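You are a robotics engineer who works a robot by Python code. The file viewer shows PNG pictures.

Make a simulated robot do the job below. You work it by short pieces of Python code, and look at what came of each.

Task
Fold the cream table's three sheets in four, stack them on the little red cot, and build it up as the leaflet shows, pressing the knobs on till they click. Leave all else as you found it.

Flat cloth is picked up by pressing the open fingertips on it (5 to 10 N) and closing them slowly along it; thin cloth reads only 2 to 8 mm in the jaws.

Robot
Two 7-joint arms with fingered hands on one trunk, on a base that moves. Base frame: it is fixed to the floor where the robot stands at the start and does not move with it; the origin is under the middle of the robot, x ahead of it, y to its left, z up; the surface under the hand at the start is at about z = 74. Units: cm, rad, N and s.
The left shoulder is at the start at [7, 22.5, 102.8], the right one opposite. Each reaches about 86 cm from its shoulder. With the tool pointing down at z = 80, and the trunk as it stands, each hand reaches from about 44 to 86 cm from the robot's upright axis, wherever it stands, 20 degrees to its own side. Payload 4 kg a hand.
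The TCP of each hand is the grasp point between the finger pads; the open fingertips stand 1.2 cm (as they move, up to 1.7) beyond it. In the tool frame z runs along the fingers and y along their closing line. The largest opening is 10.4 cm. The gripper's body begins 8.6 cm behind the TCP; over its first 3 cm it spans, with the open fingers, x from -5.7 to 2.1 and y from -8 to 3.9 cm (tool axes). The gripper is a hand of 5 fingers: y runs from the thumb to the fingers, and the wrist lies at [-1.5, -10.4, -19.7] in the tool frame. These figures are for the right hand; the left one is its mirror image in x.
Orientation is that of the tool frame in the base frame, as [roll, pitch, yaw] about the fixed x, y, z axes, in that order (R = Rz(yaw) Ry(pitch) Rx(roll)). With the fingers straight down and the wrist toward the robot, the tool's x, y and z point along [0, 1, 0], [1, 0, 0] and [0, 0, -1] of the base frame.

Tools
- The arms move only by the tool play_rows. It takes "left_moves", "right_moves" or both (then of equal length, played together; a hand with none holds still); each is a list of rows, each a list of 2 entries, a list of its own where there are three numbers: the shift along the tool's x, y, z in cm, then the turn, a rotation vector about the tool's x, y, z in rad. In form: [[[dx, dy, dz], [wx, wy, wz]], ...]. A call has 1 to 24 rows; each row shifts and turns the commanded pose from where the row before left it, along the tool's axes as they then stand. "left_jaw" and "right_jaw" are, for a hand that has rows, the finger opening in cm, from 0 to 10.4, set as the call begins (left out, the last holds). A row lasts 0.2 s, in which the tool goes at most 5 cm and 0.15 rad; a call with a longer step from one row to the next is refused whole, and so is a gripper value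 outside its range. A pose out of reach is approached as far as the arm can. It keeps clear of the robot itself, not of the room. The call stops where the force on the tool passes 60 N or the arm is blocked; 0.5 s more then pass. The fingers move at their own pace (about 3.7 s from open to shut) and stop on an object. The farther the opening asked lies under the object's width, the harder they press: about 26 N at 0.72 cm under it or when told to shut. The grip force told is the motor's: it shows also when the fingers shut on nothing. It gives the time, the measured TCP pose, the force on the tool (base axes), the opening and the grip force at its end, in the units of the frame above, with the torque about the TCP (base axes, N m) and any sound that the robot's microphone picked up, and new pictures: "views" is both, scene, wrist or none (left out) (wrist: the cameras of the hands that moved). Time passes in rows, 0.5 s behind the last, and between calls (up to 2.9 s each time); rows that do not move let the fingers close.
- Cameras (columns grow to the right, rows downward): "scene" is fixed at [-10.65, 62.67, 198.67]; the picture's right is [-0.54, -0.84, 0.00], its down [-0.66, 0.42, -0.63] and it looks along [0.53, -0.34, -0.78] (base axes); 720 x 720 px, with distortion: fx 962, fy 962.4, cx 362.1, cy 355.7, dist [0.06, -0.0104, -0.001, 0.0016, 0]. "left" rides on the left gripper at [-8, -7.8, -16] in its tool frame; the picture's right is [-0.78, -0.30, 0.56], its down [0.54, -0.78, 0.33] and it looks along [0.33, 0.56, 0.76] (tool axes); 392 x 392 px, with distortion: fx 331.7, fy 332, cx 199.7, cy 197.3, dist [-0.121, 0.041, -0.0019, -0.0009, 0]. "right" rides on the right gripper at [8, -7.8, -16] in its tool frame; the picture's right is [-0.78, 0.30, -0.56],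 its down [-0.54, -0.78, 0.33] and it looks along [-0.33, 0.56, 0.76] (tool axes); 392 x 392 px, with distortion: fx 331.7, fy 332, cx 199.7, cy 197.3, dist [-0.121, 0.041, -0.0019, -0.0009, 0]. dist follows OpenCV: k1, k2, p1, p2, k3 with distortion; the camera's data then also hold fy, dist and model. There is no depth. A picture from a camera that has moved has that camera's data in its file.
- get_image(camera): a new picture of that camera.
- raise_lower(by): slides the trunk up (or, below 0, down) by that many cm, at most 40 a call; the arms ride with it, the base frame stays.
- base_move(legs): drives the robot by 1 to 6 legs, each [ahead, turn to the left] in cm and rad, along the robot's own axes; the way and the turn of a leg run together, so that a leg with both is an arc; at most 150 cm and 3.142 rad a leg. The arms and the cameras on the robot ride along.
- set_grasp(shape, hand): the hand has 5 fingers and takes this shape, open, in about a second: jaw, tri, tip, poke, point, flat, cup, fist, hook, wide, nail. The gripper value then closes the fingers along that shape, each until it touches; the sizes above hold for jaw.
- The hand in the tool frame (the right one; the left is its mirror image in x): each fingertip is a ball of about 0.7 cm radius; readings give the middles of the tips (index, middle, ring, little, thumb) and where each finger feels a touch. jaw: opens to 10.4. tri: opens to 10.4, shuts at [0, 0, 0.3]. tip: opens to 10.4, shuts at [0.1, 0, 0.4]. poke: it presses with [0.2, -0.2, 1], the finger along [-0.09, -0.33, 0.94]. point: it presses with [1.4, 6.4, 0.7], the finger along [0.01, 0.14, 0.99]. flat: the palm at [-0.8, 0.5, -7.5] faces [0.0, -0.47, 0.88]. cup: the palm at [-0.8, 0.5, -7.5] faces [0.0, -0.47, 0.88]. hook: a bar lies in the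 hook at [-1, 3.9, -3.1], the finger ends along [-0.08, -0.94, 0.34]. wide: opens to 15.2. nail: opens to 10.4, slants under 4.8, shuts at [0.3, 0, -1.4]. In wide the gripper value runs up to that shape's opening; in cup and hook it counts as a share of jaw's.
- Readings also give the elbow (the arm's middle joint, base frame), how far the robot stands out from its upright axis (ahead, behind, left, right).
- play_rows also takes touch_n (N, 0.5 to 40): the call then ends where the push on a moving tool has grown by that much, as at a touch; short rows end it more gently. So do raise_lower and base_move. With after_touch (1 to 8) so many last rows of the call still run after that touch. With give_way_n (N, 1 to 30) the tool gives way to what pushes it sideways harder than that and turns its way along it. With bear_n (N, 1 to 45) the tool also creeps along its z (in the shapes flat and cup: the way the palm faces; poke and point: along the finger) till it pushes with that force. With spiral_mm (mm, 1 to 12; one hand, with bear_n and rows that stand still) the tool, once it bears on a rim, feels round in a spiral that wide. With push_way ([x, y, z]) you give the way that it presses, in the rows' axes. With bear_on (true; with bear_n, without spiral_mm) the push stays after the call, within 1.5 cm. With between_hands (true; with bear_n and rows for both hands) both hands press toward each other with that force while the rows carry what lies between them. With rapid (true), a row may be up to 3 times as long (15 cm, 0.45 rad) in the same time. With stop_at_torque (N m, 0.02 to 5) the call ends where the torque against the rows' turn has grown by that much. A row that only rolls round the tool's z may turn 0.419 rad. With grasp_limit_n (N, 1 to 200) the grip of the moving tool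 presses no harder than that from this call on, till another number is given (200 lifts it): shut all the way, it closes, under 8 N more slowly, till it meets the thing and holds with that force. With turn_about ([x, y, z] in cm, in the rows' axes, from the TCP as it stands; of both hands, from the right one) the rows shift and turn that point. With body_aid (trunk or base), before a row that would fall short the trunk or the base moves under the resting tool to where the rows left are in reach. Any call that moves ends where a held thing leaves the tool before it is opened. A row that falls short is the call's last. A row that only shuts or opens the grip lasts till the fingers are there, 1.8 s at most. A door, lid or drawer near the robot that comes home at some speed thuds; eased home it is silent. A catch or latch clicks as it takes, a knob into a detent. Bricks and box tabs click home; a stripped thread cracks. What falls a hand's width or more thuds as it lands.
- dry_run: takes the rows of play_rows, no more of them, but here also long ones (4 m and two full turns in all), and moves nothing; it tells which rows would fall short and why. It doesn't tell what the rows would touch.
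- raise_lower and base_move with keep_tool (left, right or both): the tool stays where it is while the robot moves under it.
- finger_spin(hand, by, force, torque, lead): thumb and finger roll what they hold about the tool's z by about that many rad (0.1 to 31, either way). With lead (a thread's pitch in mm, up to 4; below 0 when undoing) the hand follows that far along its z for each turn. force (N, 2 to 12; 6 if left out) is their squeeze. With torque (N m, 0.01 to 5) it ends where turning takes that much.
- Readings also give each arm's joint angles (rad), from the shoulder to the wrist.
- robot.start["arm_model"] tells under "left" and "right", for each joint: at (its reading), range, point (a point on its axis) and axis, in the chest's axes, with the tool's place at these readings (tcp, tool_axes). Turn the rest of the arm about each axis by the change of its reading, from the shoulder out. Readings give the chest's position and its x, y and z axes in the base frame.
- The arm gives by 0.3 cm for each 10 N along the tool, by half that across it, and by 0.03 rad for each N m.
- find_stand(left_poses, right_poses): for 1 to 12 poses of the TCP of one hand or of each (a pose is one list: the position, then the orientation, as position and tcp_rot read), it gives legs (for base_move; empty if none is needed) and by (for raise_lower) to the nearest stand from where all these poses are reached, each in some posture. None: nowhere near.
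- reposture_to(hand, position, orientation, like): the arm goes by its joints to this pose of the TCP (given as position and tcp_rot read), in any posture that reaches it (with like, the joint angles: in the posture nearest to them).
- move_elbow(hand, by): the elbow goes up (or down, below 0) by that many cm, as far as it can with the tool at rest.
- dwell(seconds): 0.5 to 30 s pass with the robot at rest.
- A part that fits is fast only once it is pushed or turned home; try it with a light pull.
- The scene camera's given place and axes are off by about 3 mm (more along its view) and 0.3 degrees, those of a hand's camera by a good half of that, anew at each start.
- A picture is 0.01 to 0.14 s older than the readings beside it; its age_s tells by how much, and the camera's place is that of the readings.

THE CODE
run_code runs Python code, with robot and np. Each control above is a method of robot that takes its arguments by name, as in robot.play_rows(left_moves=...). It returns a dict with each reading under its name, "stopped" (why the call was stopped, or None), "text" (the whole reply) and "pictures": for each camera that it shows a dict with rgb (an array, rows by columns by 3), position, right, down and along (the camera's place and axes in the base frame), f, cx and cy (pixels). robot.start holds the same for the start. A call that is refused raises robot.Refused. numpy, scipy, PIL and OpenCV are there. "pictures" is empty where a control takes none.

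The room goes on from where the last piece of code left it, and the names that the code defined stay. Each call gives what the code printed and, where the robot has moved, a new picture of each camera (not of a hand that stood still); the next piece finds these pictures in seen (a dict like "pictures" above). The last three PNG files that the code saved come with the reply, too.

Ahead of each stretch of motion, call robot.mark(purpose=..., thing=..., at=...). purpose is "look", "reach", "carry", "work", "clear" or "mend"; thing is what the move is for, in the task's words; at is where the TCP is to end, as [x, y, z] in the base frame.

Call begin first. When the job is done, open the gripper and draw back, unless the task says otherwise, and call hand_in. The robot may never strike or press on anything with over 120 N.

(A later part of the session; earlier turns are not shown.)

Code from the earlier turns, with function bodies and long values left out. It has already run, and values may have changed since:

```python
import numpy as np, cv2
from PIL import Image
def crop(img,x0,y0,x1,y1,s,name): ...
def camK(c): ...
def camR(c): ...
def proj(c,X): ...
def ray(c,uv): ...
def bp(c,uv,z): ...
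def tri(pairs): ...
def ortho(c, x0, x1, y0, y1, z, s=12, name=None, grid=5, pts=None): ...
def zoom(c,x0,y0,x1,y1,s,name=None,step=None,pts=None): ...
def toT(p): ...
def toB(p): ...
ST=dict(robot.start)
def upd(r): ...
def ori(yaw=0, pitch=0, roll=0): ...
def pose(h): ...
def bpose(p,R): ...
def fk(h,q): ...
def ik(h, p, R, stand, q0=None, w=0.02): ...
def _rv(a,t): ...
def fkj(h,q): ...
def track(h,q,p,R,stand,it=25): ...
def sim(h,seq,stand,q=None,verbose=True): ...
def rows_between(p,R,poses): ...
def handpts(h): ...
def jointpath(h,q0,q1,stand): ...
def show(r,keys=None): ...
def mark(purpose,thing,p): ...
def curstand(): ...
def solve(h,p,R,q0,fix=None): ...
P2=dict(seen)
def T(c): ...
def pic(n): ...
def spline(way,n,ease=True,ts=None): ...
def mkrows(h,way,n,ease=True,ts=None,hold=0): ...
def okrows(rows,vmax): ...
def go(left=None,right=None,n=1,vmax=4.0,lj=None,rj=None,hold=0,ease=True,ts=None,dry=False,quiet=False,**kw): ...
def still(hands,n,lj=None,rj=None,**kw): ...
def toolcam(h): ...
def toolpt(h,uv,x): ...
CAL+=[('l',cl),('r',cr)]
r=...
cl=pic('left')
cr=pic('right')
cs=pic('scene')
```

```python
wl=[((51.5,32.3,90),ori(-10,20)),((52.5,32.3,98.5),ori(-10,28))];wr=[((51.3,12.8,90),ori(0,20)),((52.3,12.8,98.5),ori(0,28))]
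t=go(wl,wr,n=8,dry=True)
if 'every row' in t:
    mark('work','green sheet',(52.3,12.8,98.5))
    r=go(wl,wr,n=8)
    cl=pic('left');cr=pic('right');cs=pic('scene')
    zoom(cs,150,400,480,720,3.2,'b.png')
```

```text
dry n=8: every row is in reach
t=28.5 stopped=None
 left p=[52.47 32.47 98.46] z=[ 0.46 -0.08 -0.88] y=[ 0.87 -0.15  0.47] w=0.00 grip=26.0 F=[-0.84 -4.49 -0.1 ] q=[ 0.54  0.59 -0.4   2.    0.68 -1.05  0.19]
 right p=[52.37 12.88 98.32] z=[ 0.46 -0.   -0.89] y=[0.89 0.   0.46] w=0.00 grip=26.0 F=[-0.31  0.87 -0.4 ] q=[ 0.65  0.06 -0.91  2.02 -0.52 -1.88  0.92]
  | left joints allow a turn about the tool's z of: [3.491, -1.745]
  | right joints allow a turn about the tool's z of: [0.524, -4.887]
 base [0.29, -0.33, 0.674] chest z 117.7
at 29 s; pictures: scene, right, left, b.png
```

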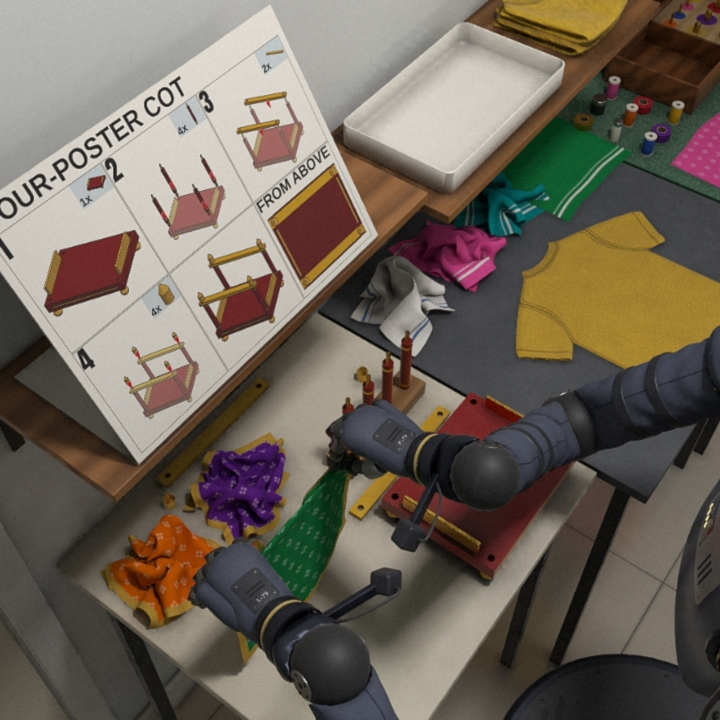

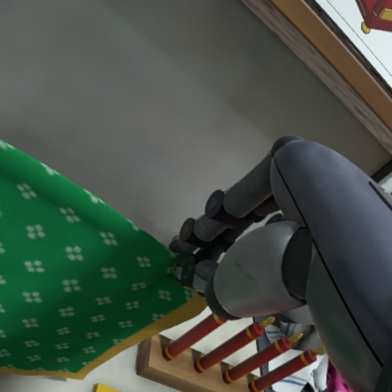

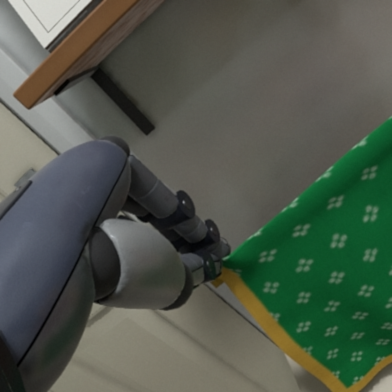

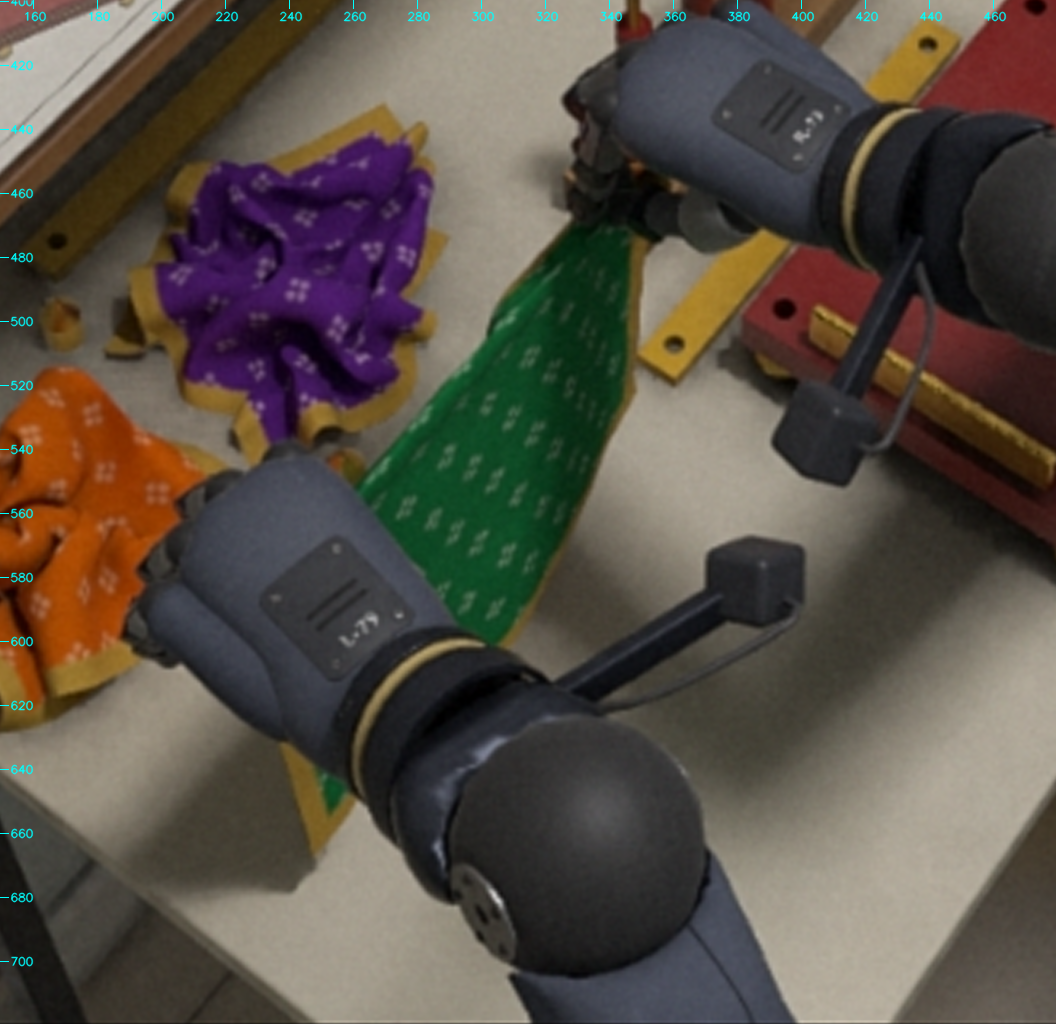

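```python
# refine scene camera from flat table points (table frame, from the hand cameras)
S0=T(P2['scene'])
ptsT=np.array([[58.45,9.65,74.1],[58.7,34.35,74.1],[61.1,23.05,74.1],[54.0,7.25,74.0]])
o=ortho(S0,28,86,-22,42,74,16)
uv=np.array([(325.7,515.7),(209.3,646.5),(250.3,575)])
print(bp(S0,uv,74.1))
D=np.array([-0.3,0.35,0])
_pic=pic
def pic(n):
    c=_pic(n)
    if n=='scene': c['position']=c['position']+D
    return c
cs=pic('scene')
print(tri([(cs,(346.5,521)),(cr,(83,378))]))
print(tri([(cs,(247.5,666.5)),(cl,(330,393))]))
```

```text
[[58.79  9.15 74.1 ]
 [59.02 33.9  74.1 ]
 [61.43 22.87 74.1 ]]
(array([53.7 , 10.63, 79.26]), [0.01, 0.01])
(array([51.82, 34.16, 79.2 ]), [0.65, 0.65])
at 32 s; pictures: none, as the robot has not moved
```

```python
wl=[((51.5,32.4,95.3),ori(-10,25)),((40,32.4,84.3),ori(-10,12))];wr=[((51.0,12.8,95.3),ori(0,25)),((39.8,12.8,84.3),ori(0,12))]
t=go(wl,wr,n=10,dry=True)
if 'every row' in t:
    mark('work','green sheet',(39.8,12.8,84.3))
    r=go(wl,wr,n=10)
    cl=pic('left');cr=pic('right');cs=pic('scene')
    ortho(cs,28,66,0,40,74.1,24,'b.png')
```

```text
dry n=10: every row is in reach
t=37.6 stopped=None
 left p=[40.12 32.3  84.29] z=[ 0.21 -0.04 -0.98] y=[ 0.96 -0.16  0.22] w=0.00 grip=25.3 F=[ 0.45 -3.91  0.6 ] q=[ 0.13  0.76 -0.39  2.16  0.61 -1.01  0.24]
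 right p=[39.92 12.73 84.39] z=[ 0.22  0.   -0.98] y=[ 0.98 -0.    0.22] w=0.00 grip=26.1 F=[0.13 1.77 0.5 ] q=[ 0.32  0.06 -1.07  2.05 -0.57 -1.91  1.13]
  | left joints allow a turn about the tool's z of: [3.665, -1.745]
  | right joints allow a turn about the tool's z of: [0.349, -5.236]
 base [0.29, -0.33, 0.674] chest z 117.7
at 38 s; pictures: scene, right, left, b.png
```

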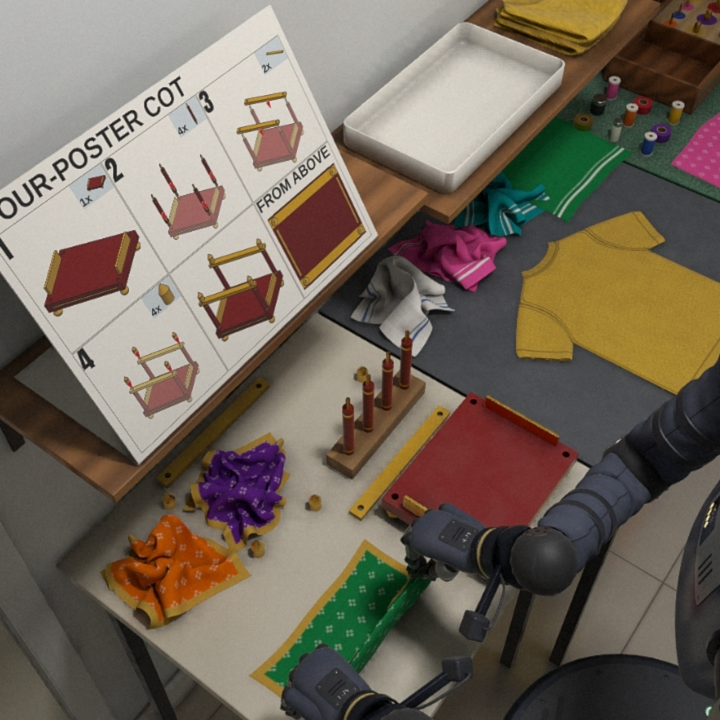

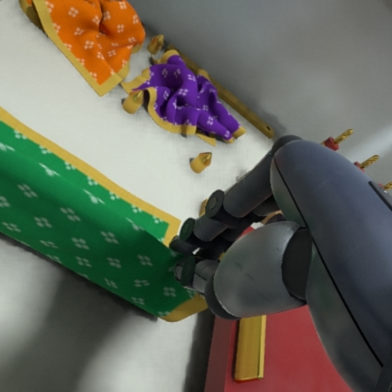

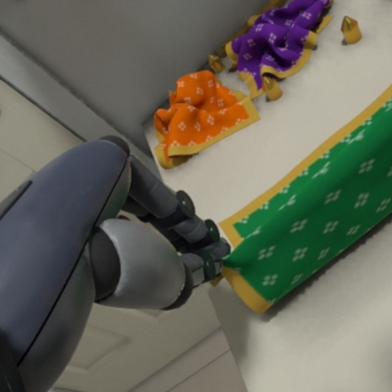

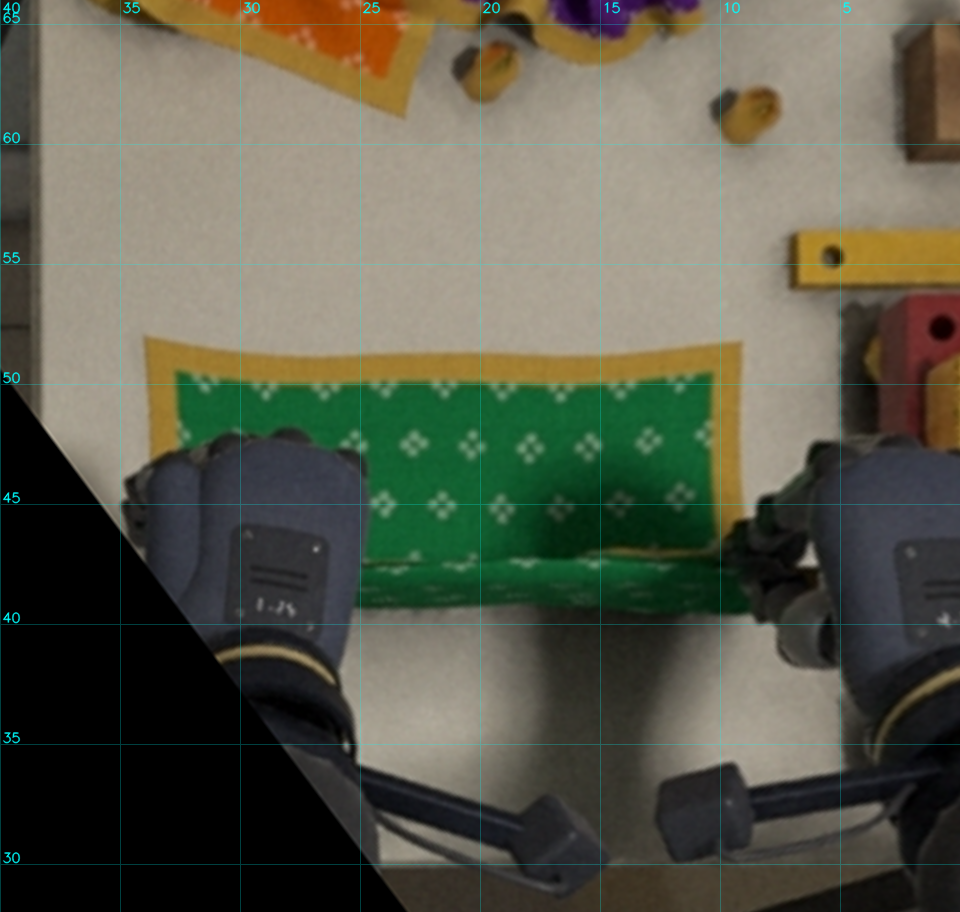

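```python
wl=[((45.3,32.1,82.6),ori(-10,16)),((48.9,31.95,79.6),ori(-10,20)),((47.5,31.9,76.3),ori(-10,15))]
wr=[((45,12.4,82.6),ori(0,16)),((48.6,12.3,79.6),ori(0,20)),((47.2,12.25,76.3),ori(0,15))]
mark('work','green sheet',(47.2,12.25,76.3))
r=go(wl,wr,n=10)
cl=pic('left');cr=pic('right');cs=pic('scene')
ortho(cs,28,66,0,40,74.3,24,'b.png')
Image.fromarray(np.hstack([ortho(cl,35,58,20,40,74.3,28),ortho(cr,35,58,4,24,74.3,28)])).save('a.png')
```

```text
t=40.1 stopped=None
 left p=[47.44 31.85 76.32] z=[ 0.25 -0.05 -0.97] y=[ 0.95 -0.17  0.26] w=0.00 grip=25.7 F=[ 0.13 -3.9   2.5 ] q=[ 0.24  0.58 -0.53  1.78  0.54 -0.79  0.1 ]
 right p=[47.11 12.27 76.34] z=[ 0.26 -0.   -0.97] y=[ 0.97 -0.    0.26] w=0.00 grip=26.2 F=[ 0.26  1.83 -0.4 ] q=[ 0.32  0.15 -1.    1.78 -0.53 -1.58  1.25]
  | left joints allow a turn about the tool's z of: [3.491, -1.222]
  | right joints allow a turn about the tool's z of: [0.524, -4.887]
 base [0.29, -0.33, 0.674] chest z 117.8
at 40 s; pictures: scene, right, left, b.png, a.png
```

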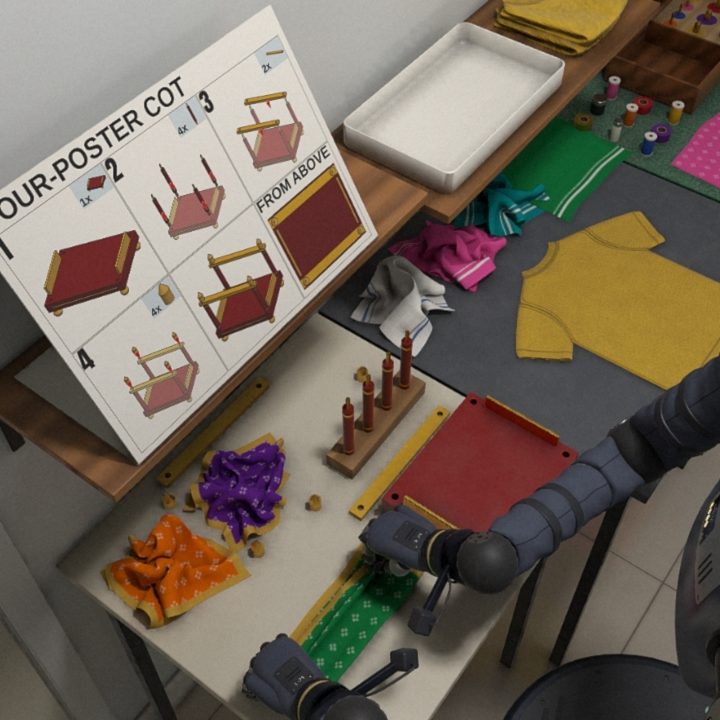

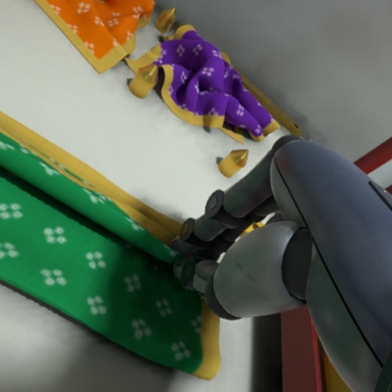

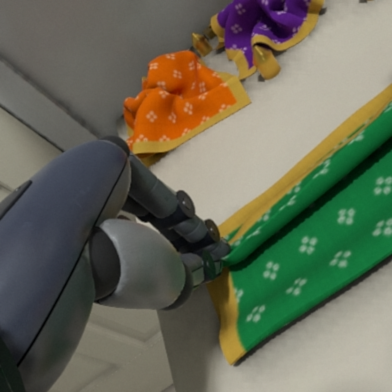

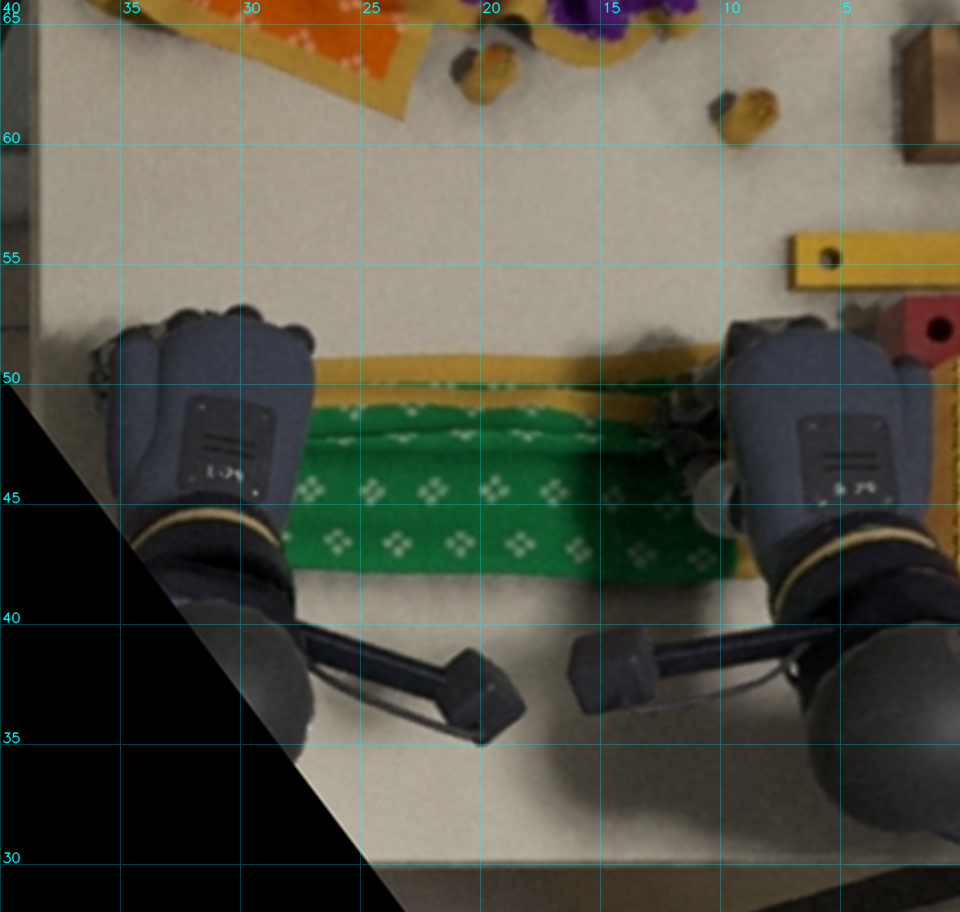

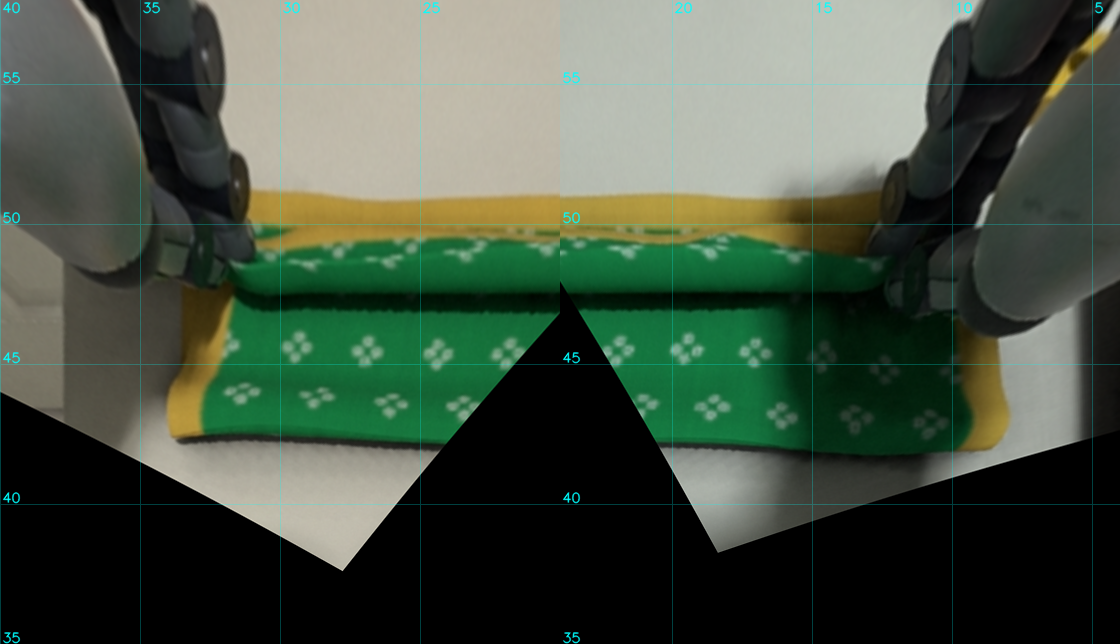

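```python
LOG=[]
def look(*names):
    global cl,cr,cs
    for n in names or ('left','right','scene'):
        c=pic(n);c['t']=ST['t'];c['name']=n;LOG.append(c)
        if n=='left':cl=c
        elif n=='right':cr=c
        else: cs=c
mark('mend','green sheet',(45.6,12.25,77.6))
wl=[((45,31.9,80),ori(-10,15)),((39.3,31.9,84.0),ori(-10,15))]
wr=[((44.7,12.25,80),ori(0,15)),((39,12.25,84.0),ori(0,15))]
r=go(wl,wr,n=6,quiet=True)
wl=[((42.3,31.9,80.6),ori(-10,25)),((45.9,31.9,77.6),ori(-10,32))]
wr=[((42,12.25,80.6),ori(0,25)),((45.6,12.25,77.6),ori(0,32))]
r=go(wl,wr,n=7)
look()
ortho(cs,28,66,0,40,74.3,24,'b.png')
Image.fromarray(np.hstack([ortho(cl,35,58,20,40,74.3,28),ortho(cr,35,58,4,24,74.3,28)])).save('a.png')
```

```text
t=43.8 stopped=None
 left p=[45.85 31.99 77.63] z=[ 0.52 -0.09 -0.85] y=[ 0.84 -0.15  0.53] w=0.00 grip=26.3 F=[-1.15 -5.02  1.1 ] q=[ 0.03  0.63 -0.45  1.84  0.48 -0.36  0.1 ]
 right p=[45.48 12.31 77.63] z=[ 0.52  0.   -0.85] y=[0.85 0.   0.52] w=0.00 grip=26.4 F=[-1.12  0.42 -0.8 ] q=[ 0.31  0.19 -1.21  1.78 -0.84 -1.6   1.44]
  | left joints allow a turn about the tool's z of: [0.349, -0.698]
  | right joints allow a turn about the tool's z of: [0.698, -5.061]
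 base [0.29, -0.34, 0.674] chest z 117.8
at 44 s; pictures: scene, right, left, b.png, a.png
```

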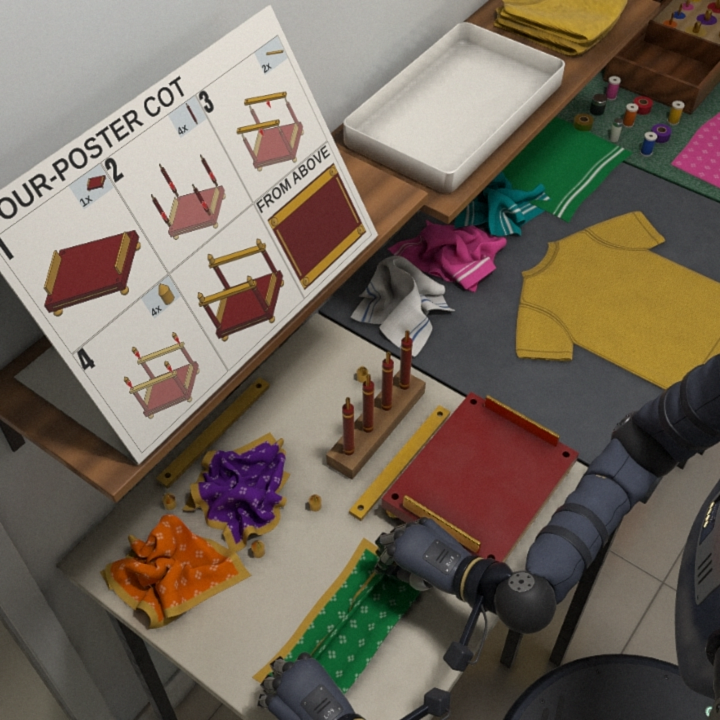

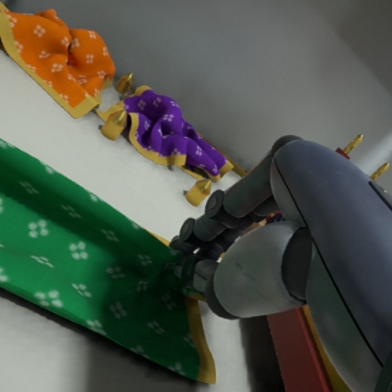

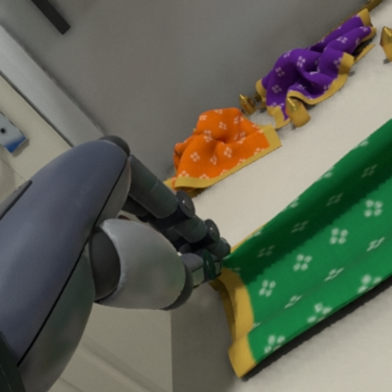

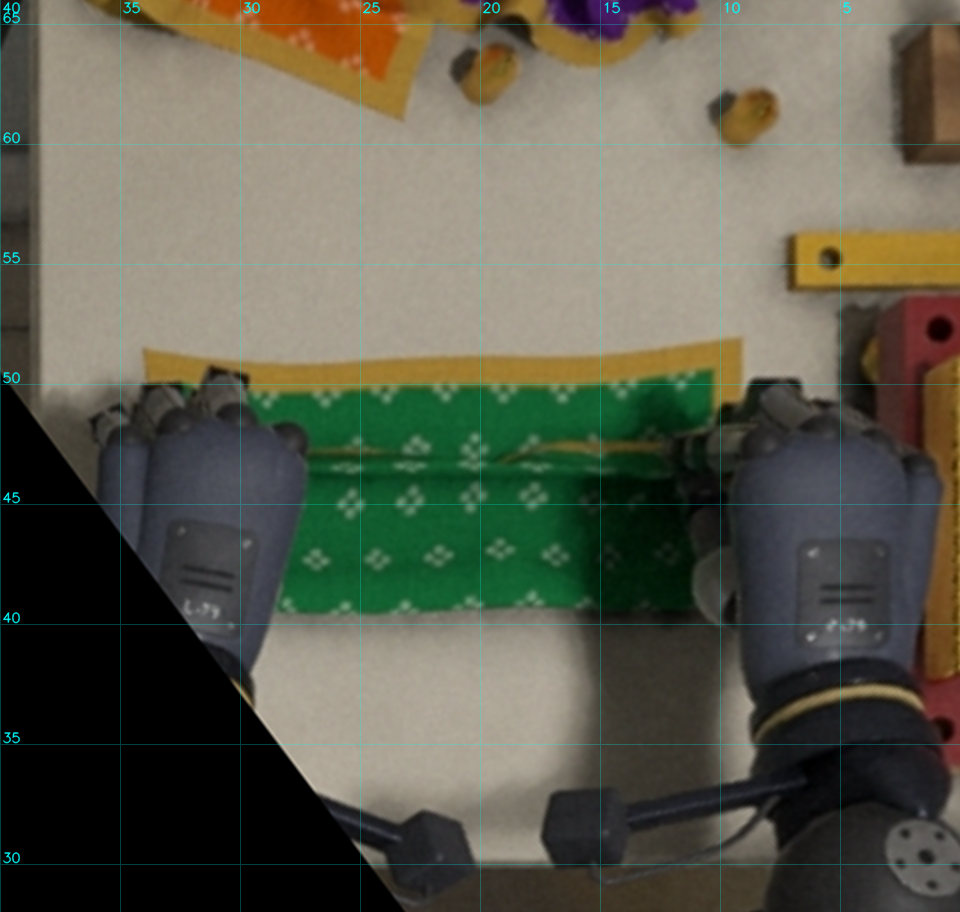

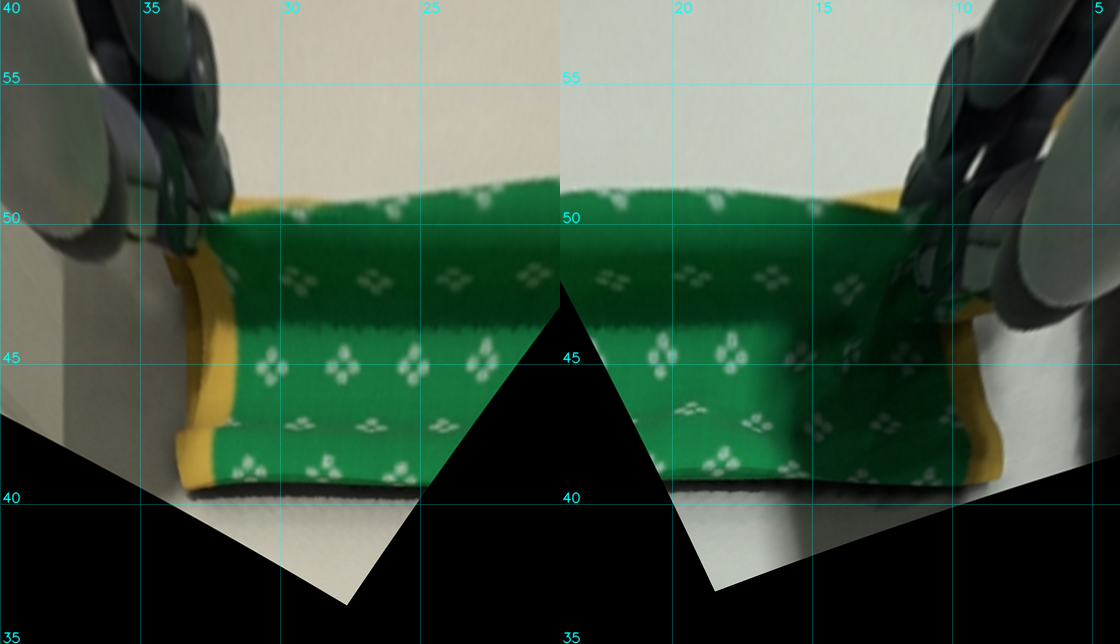

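```python
mark('mend','green sheet',(40.5,12.25,76.3))
wl=[((42.3,31.9,81.5),ori(-10,18)),((37.3,31.9,81.7),ori(-10,10))]
wr=[((42,12.25,81.5),ori(0,18)),((37,12.25,81.7),ori(0,10))]
r=go(wl,wr,n=6,quiet=True)
wl=[((40.8,31.9,78.6),ori(-10,15)),((40.3,31.9,76.3),ori(-10,15))]
wr=[((40.5,12.25,78.6),ori(0,15)),((40.0,12.25,76.3),ori(0,15))]
r=go(wl,wr,n=6)
look()
ortho(cs,28,66,0,40,74.3,24,'b.png')
Image.fromarray(np.hstack([ortho(cl,32,56,20,40,74.3,28),ortho(cr,32,56,4,24,74.3,28)])).save('a.png')
```

```text
t=47.8 stopped=None
 left p=[40.24 31.97 76.3 ] z=[ 0.25 -0.04 -0.97] y=[ 0.95 -0.17  0.25] w=0.00 grip=26.0 F=[ 1.3  -5.62  1.3 ] q=[ 0.01  0.69 -0.43  2.    0.5  -0.76  0.16]
 right p=[39.92 12.33 76.37] z=[ 0.26  0.   -0.97] y=[ 0.97 -0.    0.26] w=0.00 grip=26.2 F=[-0.9   2.16 -0.4 ] q=[ 0.24  0.14 -1.14  1.9  -0.63 -1.7   1.31]
  | left joints allow a turn about the tool's z of: [4.363, -1.222]
  | right joints allow a turn about the tool's z of: [0.524, -5.411]
 base [0.29, -0.33, 0.674] chest z 117.7
at 48 s; pictures: scene, right, left, b.png, a.png
```

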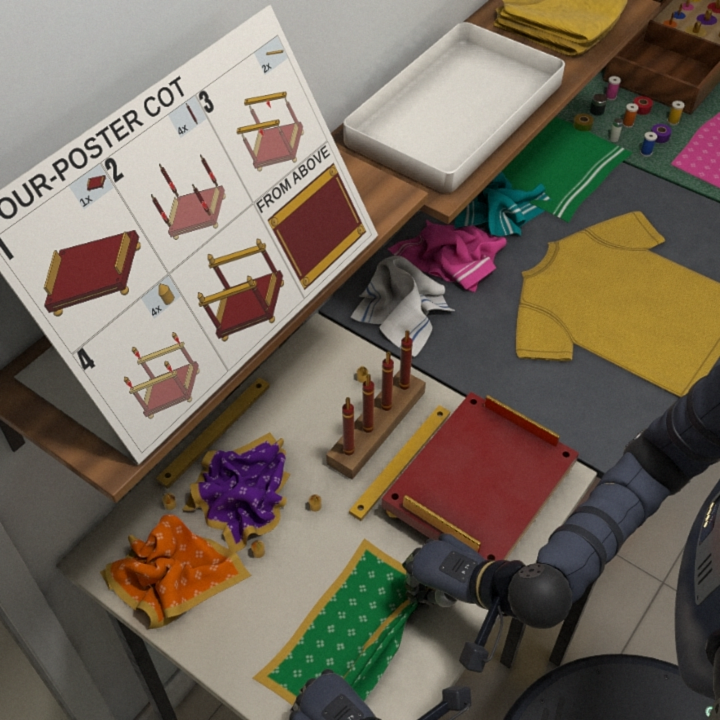

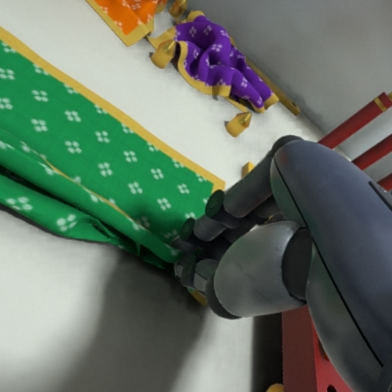

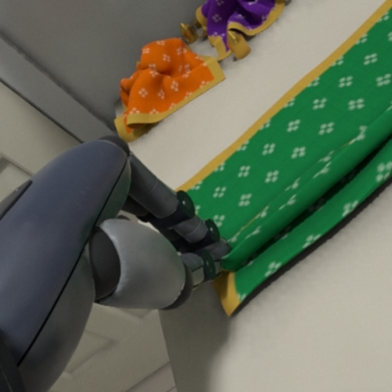

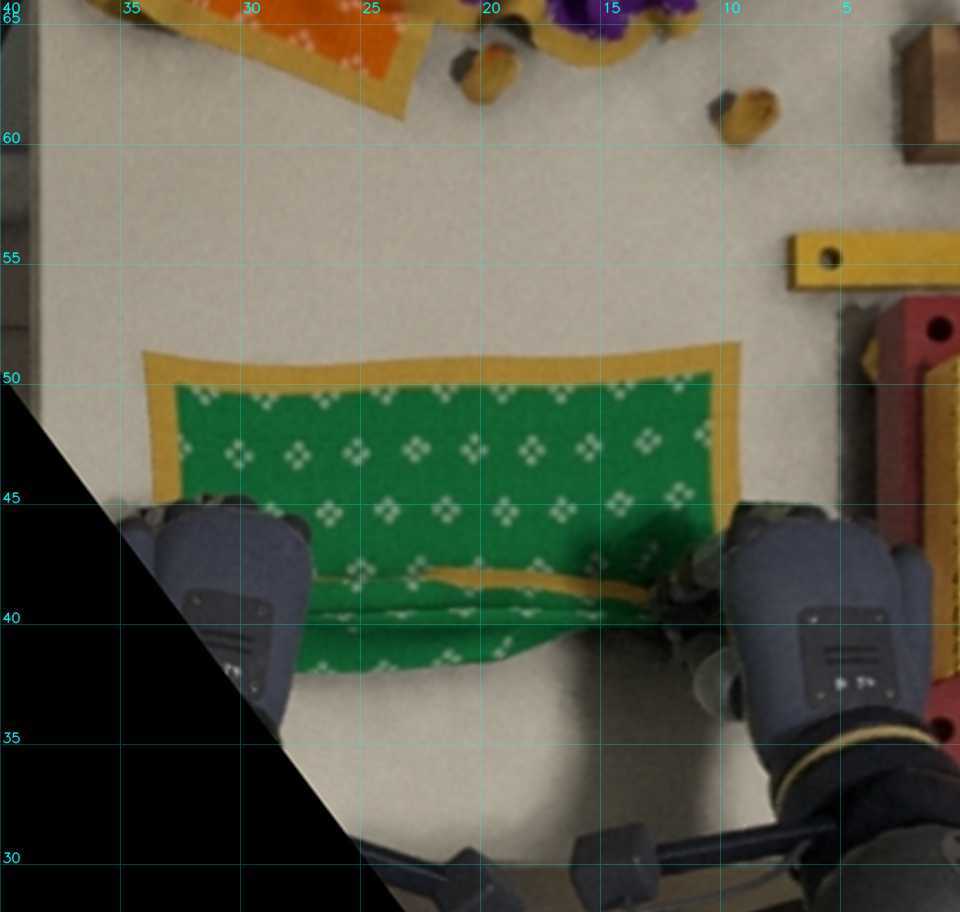

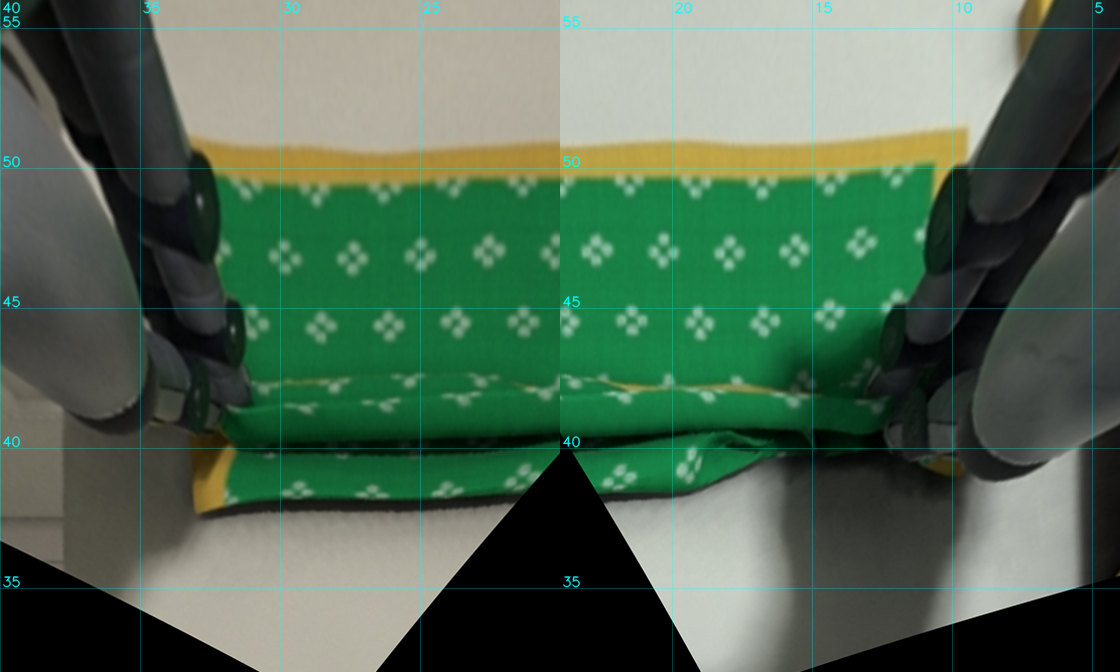

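```python
mark('mend','green sheet',(34,12.25,76.3))
wl=[((39.8,31.9,81.5),ori(-10,12)),((38.8,31.9,83),ori(-10,10)),((35.8,31.9,79.6),ori(-10,10)),((33.8,31.9,76.3),ori(-10,10))]
wr=[((39.5,12.25,81.5),ori(0,12)),((38.5,12.25,83),ori(0,10)),((35.5,12.25,79.6),ori(0,10)),((33.5,12.25,76.3),ori(0,10))]
t=go(wl,wr,n=11,dry=True)
if 'every row' in t:
    r=go(wl,wr,n=11)
    look()
    ortho(cs,28,66,0,40,74.3,24,'b.png')
    Image.fromarray(np.hstack([ortho(cl,28,54,20,40,74.3,28),ortho(cr,28,54,4,24,74.3,28)])).save('a.png')
```

```text
dry n=11: every row is in reach
t=50.5 stopped=None
 left p=[33.83 31.89 76.28] z=[ 0.17 -0.03 -0.98] y=[ 0.97 -0.17  0.18] w=0.00 grip=25.9 F=[ 1.14 -4.92  1.1 ] q=[-0.16  0.8  -0.37  2.15  0.48 -0.8   0.23]
 right p=[33.53 12.28 76.36] z=[ 0.18  0.   -0.98] y=[ 0.98 -0.    0.18] w=0.00 grip=25.9 F=[ 0.49  2.7  -0.9 ] q=[ 0.16  0.11 -1.21  1.97 -0.66 -1.81  1.32]
  | left joints allow a turn about the tool's z of: [4.538, -1.396]
  | right joints allow a turn about the tool's z of: [0.524, -5.411]
 base [0.29, -0.33, 0.674] chest z 117.7
at 50 s; pictures: scene, right, left, b.png, a.png
```

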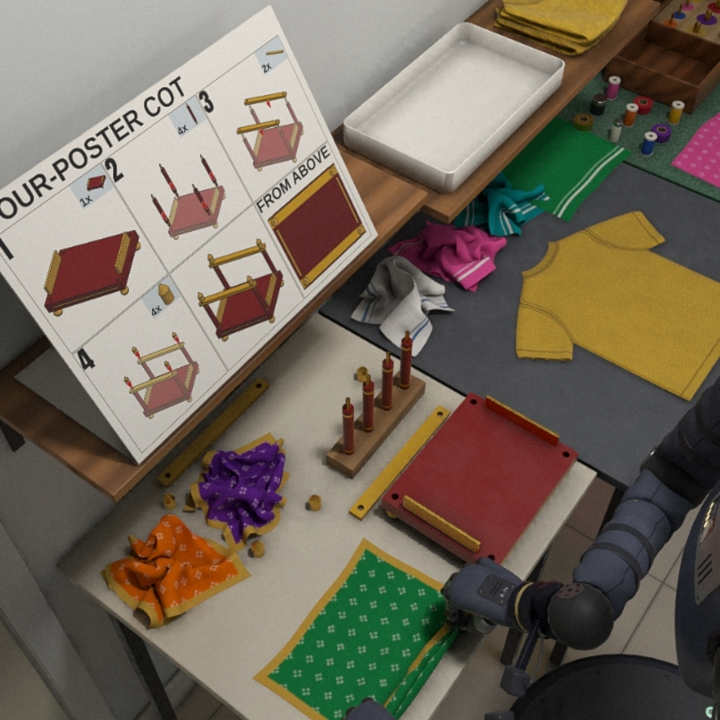

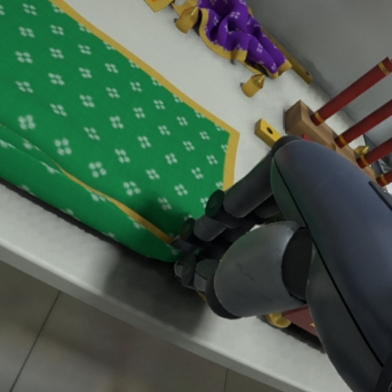

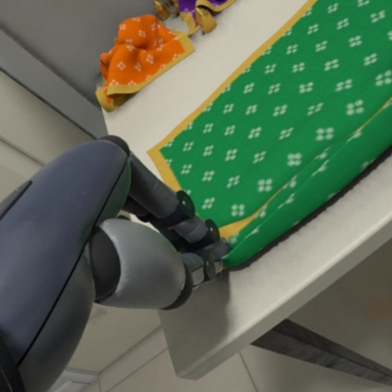

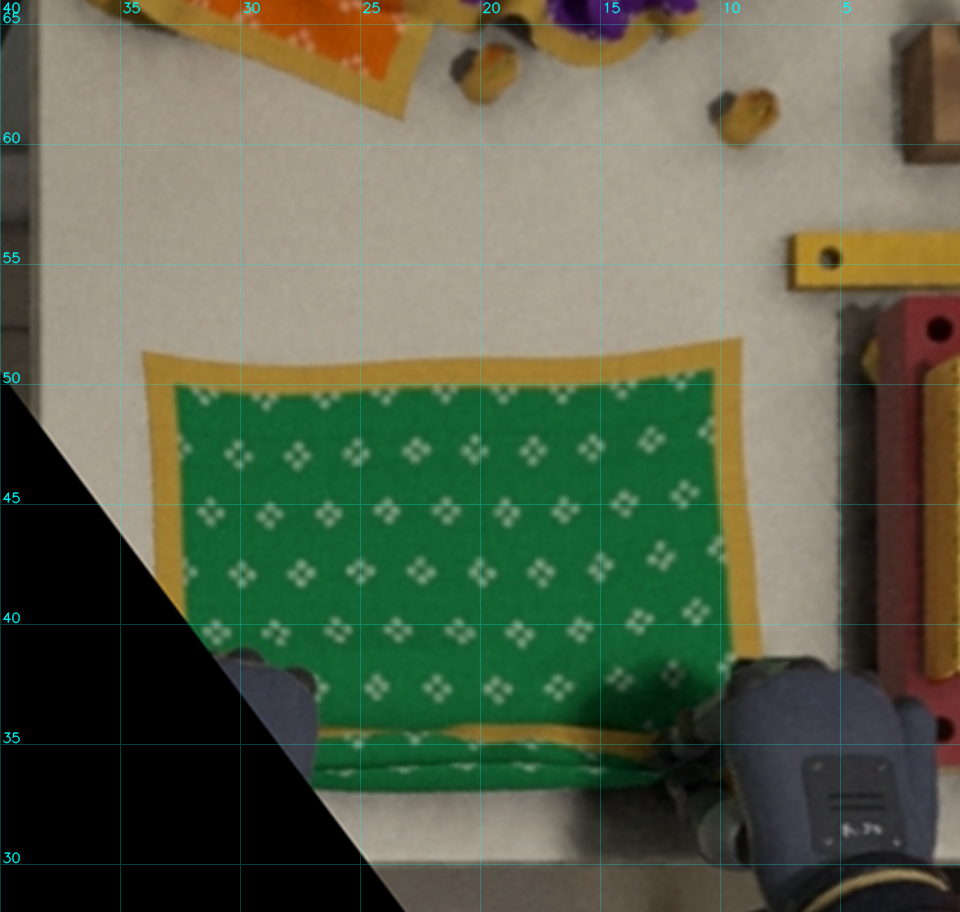

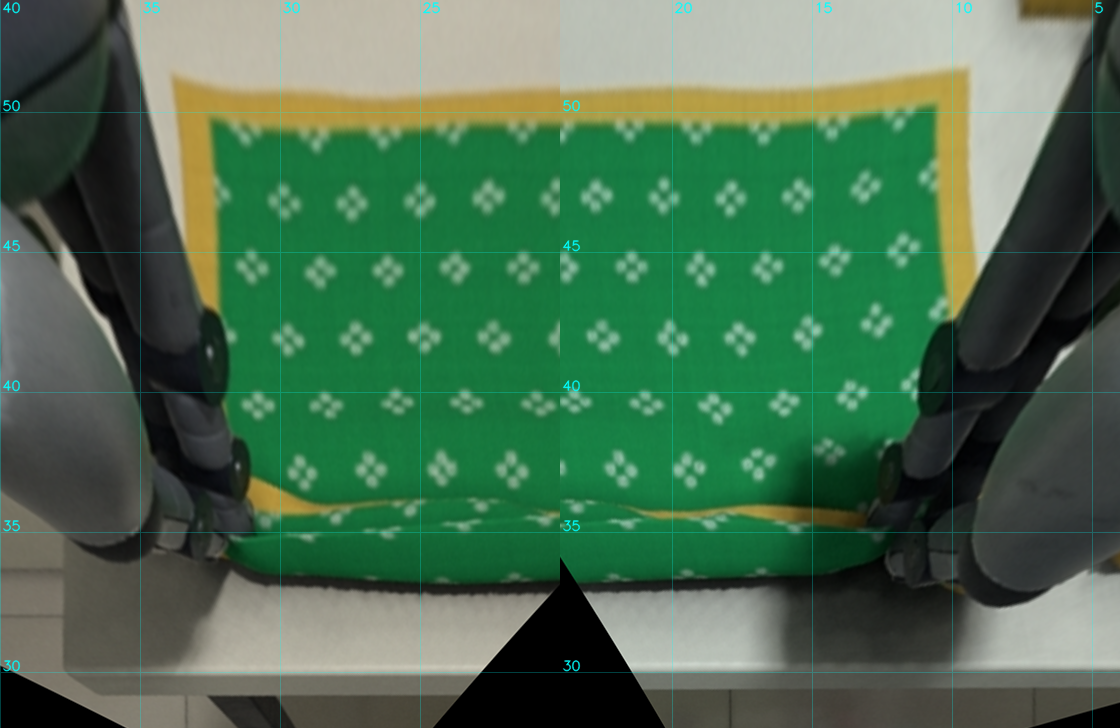

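```python
mark('work','green sheet',(46.2,12.25,75.9))
wl=[((33.3,31.9,75.8),ori(-10,12)),((36,31.9,75.9),ori(-10,15)),((46.2,31.9,75.9),ori(-10,15))]
wr=[((33.0,12.25,75.8),ori(0,12)),((35.7,12.25,75.9),ori(0,15)),((46.2,12.25,75.9),ori(0,15))]
r=go(wl,wr,n=14,ts=[0,2,5,14])
look()
ortho(cs,28,66,0,40,74.3,24,'b.png')
Image.fromarray(np.hstack([ortho(cl,34,58,20,40,74.3,28),ortho(cr,34,58,4,24,74.3,28)])).save('a.png')
```

```text
t=53.7 stopped=None
 left p=[46.16 31.87 75.86] z=[ 0.25 -0.04 -0.97] y=[ 0.95 -0.17  0.25] w=0.00 grip=26.1 F=[-0.1  -5.09  0.1 ] q=[ 0.2   0.6  -0.52  1.82  0.53 -0.77  0.12]
 right p=[46.15 12.21 75.77] z=[ 0.25 -0.01 -0.97] y=[ 0.97 -0.    0.25] w=0.00 grip=26.0 F=[-0.44  3.37  0.6 ] q=[ 0.33  0.16 -1.05  1.79 -0.51 -1.6   1.29]
  | left joints allow a turn about the tool's z of: [3.491, -1.222]
  | right joints allow a turn about the tool's z of: [0.698, -4.887]
 base [0.29, -0.33, 0.674] chest z 117.8
at 54 s; pictures: scene, right, left, b.png, a.png
```

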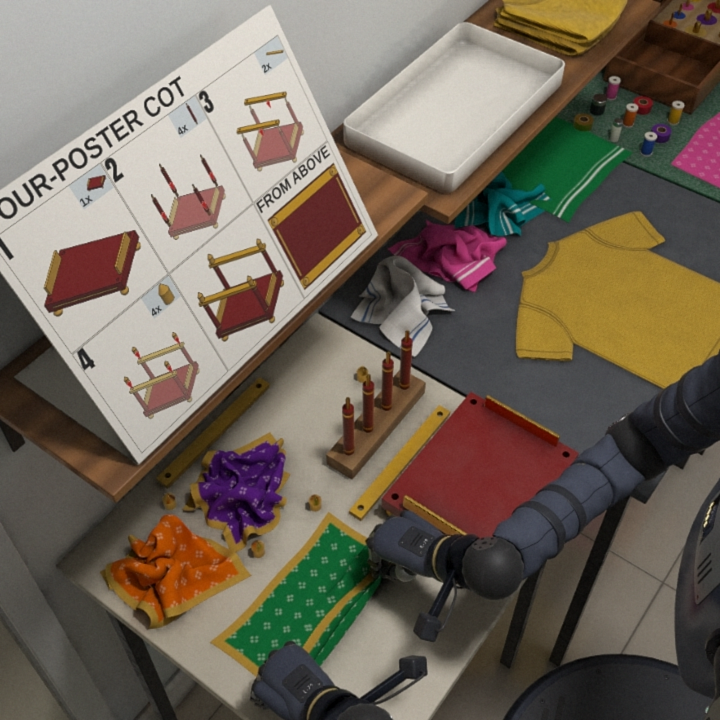

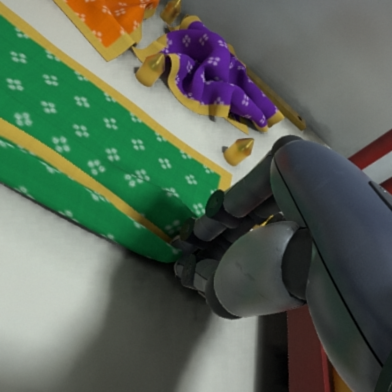

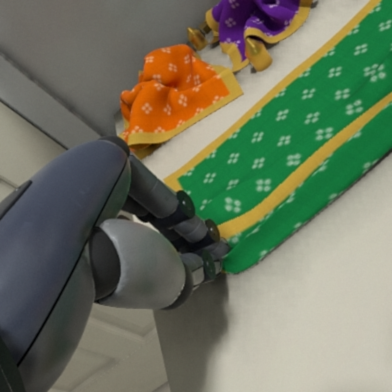

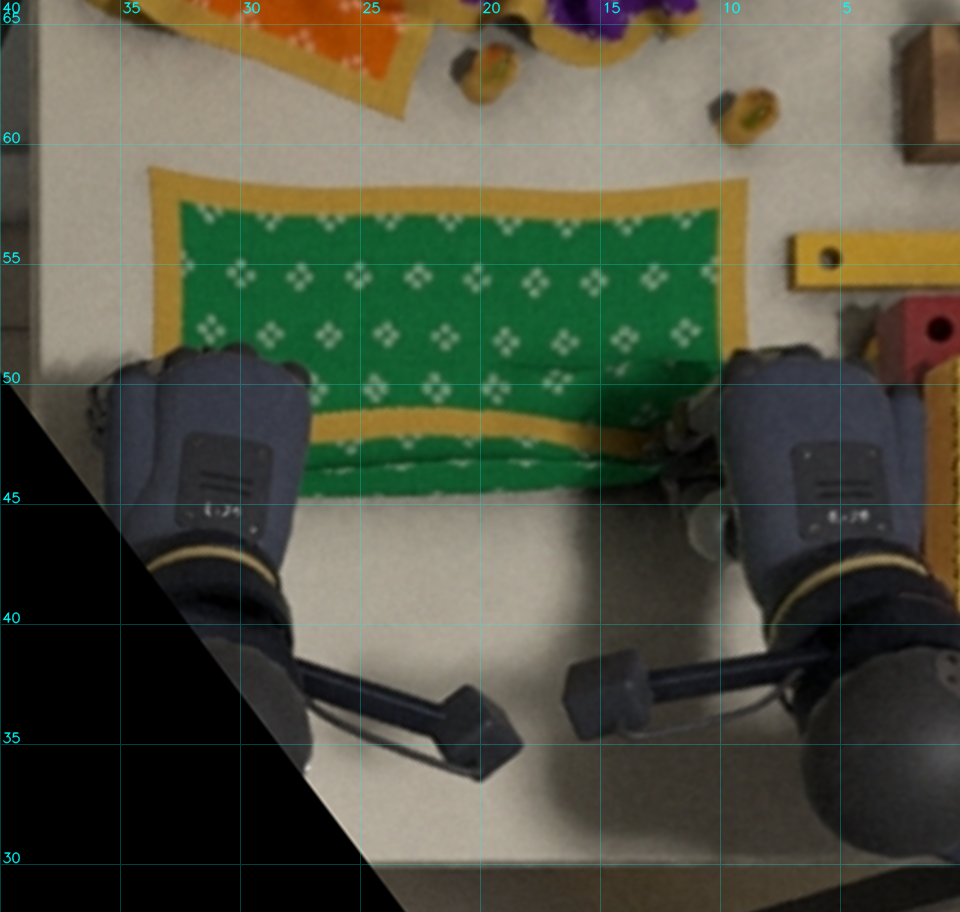

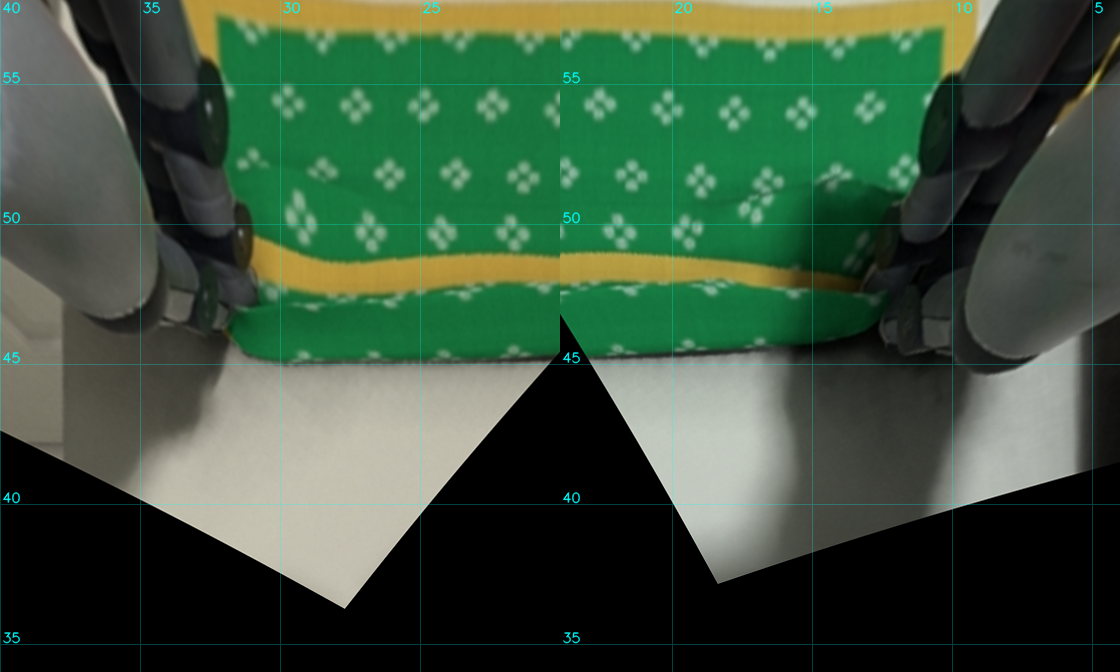

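```python
mark('mend','green sheet',(31.5,12.25,77))
wl=[((43.8,31.9,79.5),ori(-10,12)),((31.8,31.9,77.5),ori(-10,10))]
wr=[((43.5,12.25,79.5),ori(0,12)),((31.5,12.25,77.5),ori(0,10))]
t=go(wl,wr,n=9,dry=True)
if 'every row' in t:
    r=go(wl,wr,n=9,quiet=True)
    r=still(['left','right'],4,lj=2.6,rj=2.6)
    look()
    ortho(cs,28,66,0,40,74.3,24,'b.png')
    Image.fromarray(np.hstack([ortho(cl,28,58,20,40,74.3,28),ortho(cr,28,58,4,24,74.3,28)])).save('a.png')
```

```text
dry n=9: every row is in reach
t=58.2 stopped=None
 left p=[31.79 31.78 77.43] z=[ 0.17 -0.03 -0.98] y=[ 0.97 -0.17  0.18] w=2.66 grip=0.2 F=[-0.02 -0.63  0.5 ] q=[-0.23  0.85 -0.34  2.23  0.46 -0.8   0.28]
 right p=[31.57 12.28 77.4 ] z=[ 0.18  0.   -0.98] y=[0.98 0.   0.18] w=2.89 grip=0.1 F=[-0.88 -1.48  0.9 ] q=[ 0.15  0.1  -1.26  2.   -0.68 -1.87  1.33]
  | left_mean force: [0.63, -1.21, 0.49]
  | right_mean force: [-0.5, -1.05, 0.85]
  | left joints allow a turn about the tool's z of: [4.538, -1.396]
  | right joints allow a turn about the tool's z of: [0.349, -5.585]
 base [0.29, -0.33, 0.674] chest z 117.7
at 58 s; pictures: scene, right, left, b.png, a.png
```

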